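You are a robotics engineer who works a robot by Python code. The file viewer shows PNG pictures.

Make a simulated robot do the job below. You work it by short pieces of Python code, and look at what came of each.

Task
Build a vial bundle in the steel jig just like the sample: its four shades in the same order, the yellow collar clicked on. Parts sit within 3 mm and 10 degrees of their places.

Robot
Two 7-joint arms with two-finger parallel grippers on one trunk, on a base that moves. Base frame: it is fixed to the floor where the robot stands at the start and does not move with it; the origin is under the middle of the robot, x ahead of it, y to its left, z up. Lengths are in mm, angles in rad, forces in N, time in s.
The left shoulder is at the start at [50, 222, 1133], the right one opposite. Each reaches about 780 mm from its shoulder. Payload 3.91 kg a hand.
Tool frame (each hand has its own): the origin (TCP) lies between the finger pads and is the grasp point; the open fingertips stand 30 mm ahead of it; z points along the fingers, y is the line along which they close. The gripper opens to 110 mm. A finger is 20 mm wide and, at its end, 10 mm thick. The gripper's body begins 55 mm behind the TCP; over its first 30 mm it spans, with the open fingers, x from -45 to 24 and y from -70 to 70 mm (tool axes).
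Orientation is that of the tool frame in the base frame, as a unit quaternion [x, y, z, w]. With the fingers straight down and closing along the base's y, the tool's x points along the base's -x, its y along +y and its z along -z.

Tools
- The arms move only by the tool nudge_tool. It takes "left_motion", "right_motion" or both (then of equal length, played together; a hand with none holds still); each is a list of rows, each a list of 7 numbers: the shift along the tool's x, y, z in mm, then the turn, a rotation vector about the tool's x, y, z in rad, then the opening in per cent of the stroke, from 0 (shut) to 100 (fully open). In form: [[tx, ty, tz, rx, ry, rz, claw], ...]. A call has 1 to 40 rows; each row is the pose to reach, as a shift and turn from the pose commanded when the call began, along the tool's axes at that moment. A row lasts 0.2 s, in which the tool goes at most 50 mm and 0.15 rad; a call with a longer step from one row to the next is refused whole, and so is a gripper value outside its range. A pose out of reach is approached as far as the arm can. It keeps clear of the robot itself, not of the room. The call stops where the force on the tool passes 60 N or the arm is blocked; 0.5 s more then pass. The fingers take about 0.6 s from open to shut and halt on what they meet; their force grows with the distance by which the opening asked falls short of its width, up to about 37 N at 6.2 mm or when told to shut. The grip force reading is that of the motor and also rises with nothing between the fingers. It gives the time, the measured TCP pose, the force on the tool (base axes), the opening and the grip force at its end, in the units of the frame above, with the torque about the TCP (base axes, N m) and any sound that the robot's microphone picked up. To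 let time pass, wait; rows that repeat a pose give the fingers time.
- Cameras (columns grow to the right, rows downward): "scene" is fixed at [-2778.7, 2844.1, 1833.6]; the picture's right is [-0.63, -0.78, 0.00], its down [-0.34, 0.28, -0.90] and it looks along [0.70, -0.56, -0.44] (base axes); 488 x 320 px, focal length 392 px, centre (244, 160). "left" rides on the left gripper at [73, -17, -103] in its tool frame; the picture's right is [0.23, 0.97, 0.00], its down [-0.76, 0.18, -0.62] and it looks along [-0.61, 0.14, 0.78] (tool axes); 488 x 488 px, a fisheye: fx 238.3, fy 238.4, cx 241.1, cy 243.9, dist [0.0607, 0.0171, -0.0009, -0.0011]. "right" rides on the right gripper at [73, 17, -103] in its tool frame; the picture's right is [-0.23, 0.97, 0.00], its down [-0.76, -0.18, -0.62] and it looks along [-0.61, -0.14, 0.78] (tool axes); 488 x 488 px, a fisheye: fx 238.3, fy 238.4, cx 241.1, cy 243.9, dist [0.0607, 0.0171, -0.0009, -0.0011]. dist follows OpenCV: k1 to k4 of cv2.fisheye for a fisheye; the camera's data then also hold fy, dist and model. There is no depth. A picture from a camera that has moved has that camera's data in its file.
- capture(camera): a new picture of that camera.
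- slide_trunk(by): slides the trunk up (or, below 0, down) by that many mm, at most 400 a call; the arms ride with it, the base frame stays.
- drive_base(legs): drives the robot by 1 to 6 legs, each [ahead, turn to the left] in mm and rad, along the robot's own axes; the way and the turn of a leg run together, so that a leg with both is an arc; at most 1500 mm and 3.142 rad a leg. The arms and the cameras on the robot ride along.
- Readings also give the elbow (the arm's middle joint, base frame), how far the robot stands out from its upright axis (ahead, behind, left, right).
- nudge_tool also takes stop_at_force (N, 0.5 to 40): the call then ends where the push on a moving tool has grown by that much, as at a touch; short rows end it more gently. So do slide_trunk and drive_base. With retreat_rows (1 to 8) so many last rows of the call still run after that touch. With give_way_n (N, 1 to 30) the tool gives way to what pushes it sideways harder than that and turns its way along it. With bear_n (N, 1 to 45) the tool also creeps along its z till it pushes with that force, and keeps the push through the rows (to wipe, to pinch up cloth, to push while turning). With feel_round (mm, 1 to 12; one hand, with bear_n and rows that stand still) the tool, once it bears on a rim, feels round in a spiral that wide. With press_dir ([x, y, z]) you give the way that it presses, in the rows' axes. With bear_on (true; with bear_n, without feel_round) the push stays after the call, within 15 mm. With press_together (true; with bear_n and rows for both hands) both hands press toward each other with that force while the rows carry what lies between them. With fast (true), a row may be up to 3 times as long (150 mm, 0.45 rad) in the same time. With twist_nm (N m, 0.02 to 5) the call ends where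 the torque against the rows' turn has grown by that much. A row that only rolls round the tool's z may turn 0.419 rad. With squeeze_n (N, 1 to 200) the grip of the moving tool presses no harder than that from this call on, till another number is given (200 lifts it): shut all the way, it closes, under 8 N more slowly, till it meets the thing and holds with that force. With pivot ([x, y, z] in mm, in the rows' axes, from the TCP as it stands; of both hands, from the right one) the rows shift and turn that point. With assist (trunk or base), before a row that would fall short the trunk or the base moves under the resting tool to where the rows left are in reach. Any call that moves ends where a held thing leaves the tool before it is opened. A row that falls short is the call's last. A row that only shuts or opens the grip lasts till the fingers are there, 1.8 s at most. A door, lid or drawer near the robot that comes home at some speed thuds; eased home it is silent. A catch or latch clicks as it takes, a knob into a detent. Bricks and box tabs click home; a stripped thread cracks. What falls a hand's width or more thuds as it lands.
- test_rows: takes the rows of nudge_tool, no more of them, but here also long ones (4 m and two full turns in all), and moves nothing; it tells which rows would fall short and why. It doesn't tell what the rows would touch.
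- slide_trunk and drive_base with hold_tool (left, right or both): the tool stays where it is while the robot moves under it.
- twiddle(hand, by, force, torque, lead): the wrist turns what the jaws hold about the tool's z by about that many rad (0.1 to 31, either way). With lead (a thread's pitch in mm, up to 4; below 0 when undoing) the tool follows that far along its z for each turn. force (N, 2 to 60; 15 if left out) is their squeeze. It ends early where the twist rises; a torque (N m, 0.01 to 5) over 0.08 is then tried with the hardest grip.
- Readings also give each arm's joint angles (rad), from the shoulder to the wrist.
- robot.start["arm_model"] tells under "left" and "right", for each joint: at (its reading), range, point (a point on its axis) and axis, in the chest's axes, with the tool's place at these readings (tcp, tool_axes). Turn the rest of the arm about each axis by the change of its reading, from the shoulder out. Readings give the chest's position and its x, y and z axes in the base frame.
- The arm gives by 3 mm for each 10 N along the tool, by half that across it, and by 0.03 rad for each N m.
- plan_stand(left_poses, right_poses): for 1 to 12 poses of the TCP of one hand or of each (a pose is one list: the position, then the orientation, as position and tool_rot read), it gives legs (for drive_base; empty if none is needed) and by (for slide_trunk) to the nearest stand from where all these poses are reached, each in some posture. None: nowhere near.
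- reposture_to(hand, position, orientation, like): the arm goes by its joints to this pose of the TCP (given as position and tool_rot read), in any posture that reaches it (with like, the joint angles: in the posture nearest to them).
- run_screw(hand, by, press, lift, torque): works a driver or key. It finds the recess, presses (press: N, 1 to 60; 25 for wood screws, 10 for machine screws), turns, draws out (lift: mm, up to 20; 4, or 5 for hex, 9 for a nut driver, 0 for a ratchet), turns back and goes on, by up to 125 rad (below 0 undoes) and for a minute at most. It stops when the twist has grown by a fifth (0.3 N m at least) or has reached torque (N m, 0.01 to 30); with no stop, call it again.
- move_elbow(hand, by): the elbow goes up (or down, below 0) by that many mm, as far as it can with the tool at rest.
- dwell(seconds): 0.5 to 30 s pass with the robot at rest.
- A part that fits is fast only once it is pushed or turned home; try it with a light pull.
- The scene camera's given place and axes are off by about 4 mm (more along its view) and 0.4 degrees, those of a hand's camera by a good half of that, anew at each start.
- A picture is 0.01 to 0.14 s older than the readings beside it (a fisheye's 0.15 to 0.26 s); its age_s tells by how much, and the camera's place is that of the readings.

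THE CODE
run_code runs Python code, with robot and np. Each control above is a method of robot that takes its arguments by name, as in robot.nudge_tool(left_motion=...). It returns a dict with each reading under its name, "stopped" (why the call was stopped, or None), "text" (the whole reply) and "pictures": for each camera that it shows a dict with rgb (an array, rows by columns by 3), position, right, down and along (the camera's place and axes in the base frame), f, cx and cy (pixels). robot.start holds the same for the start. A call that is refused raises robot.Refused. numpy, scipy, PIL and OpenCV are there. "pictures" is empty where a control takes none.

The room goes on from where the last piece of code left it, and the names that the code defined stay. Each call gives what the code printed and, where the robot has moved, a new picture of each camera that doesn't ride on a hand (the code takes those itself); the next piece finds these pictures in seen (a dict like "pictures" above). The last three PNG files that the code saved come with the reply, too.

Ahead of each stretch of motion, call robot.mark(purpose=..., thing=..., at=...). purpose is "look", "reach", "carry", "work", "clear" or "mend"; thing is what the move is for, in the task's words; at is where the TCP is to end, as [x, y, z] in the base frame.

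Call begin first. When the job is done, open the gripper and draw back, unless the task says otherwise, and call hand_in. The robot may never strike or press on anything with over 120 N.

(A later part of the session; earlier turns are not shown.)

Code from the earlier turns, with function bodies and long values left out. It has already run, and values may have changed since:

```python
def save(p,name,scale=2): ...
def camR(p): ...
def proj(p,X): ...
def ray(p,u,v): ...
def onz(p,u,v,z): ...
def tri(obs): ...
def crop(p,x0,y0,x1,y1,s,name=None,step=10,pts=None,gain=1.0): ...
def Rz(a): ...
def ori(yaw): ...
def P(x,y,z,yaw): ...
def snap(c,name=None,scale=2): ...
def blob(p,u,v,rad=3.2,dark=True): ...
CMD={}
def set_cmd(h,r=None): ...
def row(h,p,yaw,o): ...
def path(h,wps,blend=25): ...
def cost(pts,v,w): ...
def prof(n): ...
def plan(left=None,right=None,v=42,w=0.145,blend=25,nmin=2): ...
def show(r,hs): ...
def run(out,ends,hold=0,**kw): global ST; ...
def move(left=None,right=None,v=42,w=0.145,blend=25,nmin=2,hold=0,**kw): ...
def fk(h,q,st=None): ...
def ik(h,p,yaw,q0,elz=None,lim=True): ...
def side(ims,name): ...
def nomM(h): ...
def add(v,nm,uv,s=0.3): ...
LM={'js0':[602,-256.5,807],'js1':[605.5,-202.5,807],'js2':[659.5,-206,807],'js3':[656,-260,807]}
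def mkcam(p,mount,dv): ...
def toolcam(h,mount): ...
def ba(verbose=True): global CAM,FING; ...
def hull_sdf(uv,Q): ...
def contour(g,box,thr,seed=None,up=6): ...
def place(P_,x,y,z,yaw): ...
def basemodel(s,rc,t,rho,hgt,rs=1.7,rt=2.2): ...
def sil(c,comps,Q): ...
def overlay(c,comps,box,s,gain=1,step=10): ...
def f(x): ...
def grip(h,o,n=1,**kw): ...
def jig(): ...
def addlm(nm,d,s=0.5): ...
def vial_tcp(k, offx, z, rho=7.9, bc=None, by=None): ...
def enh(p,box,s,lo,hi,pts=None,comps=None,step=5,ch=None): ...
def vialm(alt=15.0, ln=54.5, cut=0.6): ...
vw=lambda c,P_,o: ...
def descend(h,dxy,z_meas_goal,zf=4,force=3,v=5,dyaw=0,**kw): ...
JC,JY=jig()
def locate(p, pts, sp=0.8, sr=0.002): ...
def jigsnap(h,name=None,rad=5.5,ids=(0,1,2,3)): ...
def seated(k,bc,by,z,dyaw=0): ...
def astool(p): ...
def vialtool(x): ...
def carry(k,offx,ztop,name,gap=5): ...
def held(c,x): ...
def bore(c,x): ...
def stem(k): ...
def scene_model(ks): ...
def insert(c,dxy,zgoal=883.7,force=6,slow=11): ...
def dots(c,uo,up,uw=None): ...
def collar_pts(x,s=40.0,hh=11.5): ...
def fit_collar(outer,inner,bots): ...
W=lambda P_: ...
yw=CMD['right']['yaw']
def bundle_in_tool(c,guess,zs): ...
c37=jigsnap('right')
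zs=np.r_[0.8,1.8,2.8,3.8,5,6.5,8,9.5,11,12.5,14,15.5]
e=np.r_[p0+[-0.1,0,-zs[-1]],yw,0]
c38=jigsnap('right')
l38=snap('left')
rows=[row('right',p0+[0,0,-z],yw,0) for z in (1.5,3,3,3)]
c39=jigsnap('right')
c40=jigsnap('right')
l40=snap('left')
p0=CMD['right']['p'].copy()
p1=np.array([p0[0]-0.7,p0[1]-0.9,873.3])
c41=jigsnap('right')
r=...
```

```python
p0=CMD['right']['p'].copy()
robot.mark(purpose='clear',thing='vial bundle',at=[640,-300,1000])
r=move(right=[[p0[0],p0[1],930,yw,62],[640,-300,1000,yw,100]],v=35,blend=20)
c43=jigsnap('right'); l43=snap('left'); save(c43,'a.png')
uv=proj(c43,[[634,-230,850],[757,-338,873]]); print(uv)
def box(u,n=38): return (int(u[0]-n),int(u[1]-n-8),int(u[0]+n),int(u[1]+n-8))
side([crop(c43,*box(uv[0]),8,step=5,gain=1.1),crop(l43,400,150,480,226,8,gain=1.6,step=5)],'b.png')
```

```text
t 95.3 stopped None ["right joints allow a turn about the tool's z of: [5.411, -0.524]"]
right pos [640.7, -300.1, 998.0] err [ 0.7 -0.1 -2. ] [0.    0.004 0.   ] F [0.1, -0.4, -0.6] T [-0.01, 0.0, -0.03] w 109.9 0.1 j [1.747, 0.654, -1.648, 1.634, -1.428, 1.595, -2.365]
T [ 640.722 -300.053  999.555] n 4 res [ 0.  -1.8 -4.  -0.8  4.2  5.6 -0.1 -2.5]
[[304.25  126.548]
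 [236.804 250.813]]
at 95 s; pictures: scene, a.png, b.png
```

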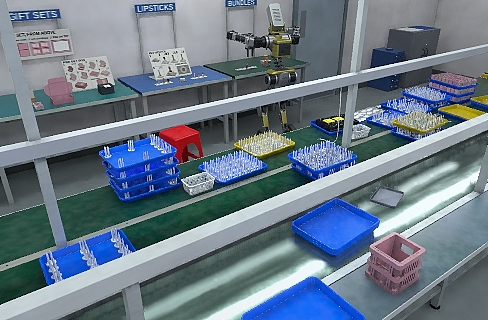

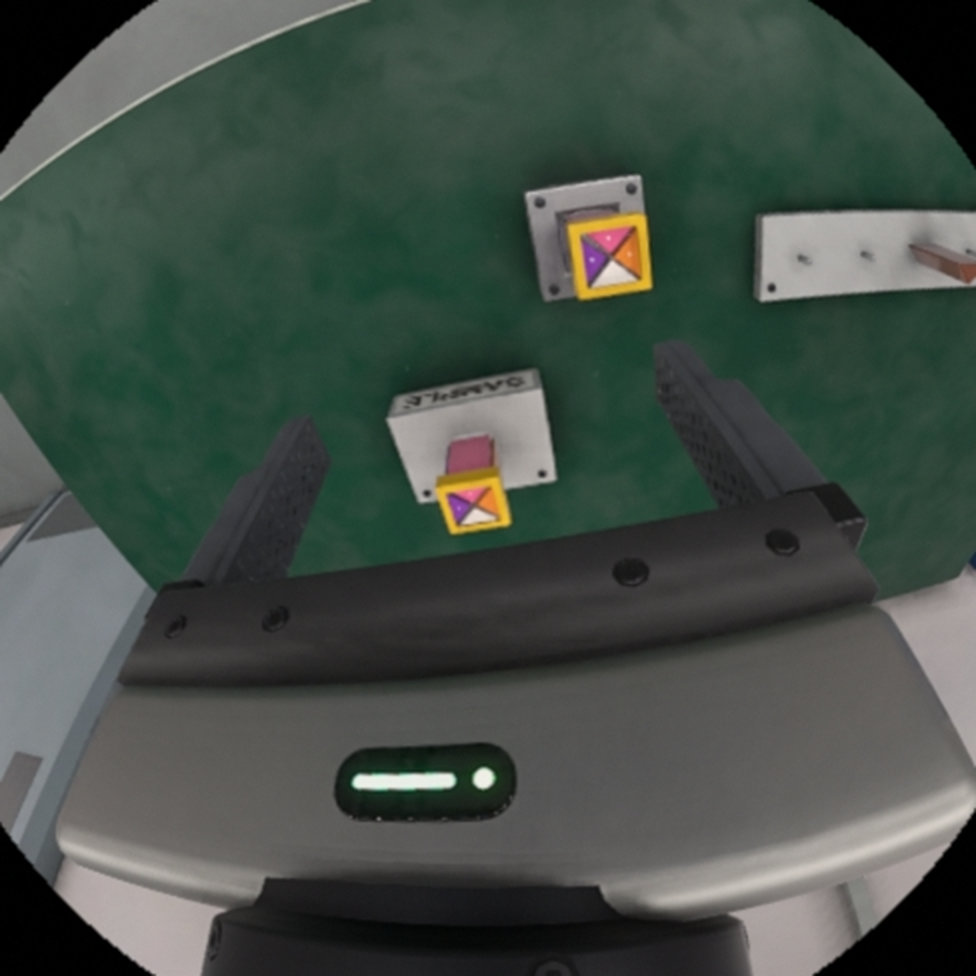

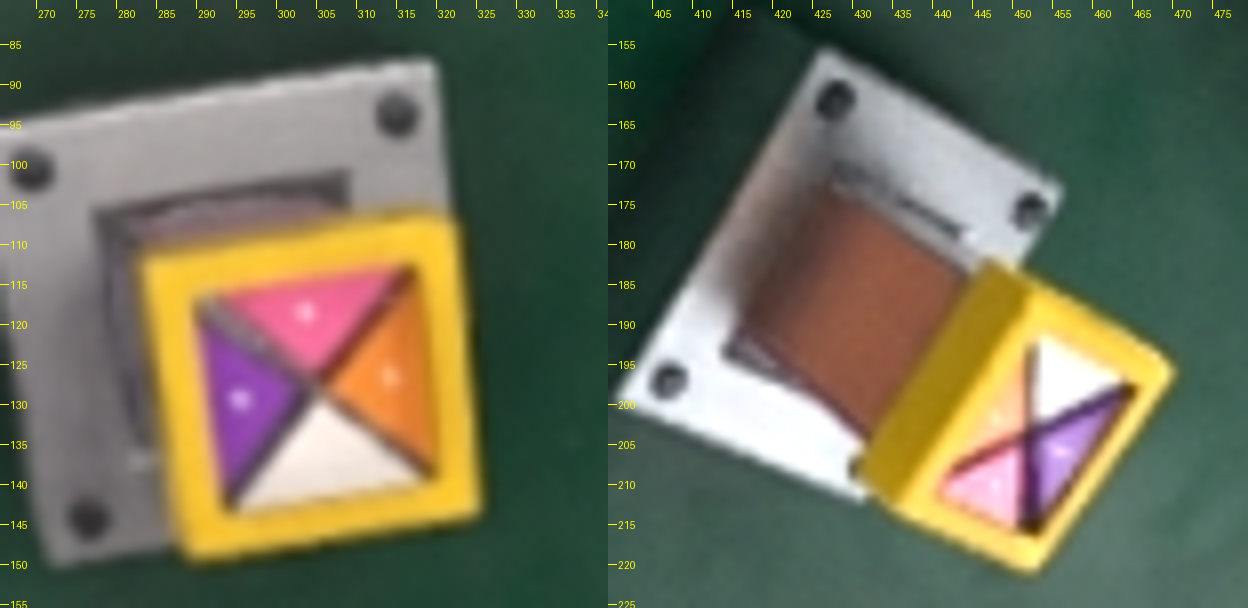

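```python
cr=locate(c43,[(LM['js%d'%i],blob(c43,*u,4.2),0.2) for i,u in zip((0,1,3),[(269.5,101),(315,94),(276.5,144.3)])])
cl=locate(l43,[(LM['js%d'%i],blob(l43,*u,3.2),0.5) for i,u in zip((2,3,1),[(428,162),(452.2,175.8),(407,197.2)])])
Q=np.array([tri([(cr,*a),(cl,*b)])[0] for a,b in [((282.3,111.5),(452.7,221.5)),((322.3,105.8),(435.5,213.5)),((325.7,144),(453,185.3)),((288.7,150.3),(470.8,195.7))]])
d=Q[3]+Q[2]-Q[0]-Q[1]; e=Q[1]+Q[2]-Q[0]-Q[3]
print(Q.round(1),'centre',Q.mean(0).round(1),'jig',JC.round(1),'turn vs jig (deg)',np.degrees((np.arctan2(d[1],d[0])+np.arctan2(-e[0],e[1]))/2-JY).round(1))
print('spare brown vial',[onz(cl,u/2,v/2,843).round(1) for u,v in [(476,189),(538,205),(515,164)]],LM['brL'],LM['brR'],LM['brA'])
```

```text
[[ 613.1 -249.6  852.5]
 [ 615.8 -209.3  853.5]
 [ 655.7 -210.8  853. ]
 [ 653.6 -251.2  853.4]] centre [ 634.6 -230.2  853.1] jig [ 634.3 -230.5  803.8] turn vs jig (deg) 0.7
spare brown vial [array([673.7,  41.5, 843. ]), array([672.4,  14.6, 843. ]), array([687.1,  27.7, 843. ])] [674.183  42.135 842.005] [672.099  14.481 843.023] [687.575  27.312 843.855]
at 95 s; pictures: none, as the robot has not moved
```

Request:
hand_in()

```text
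Handed in.
```

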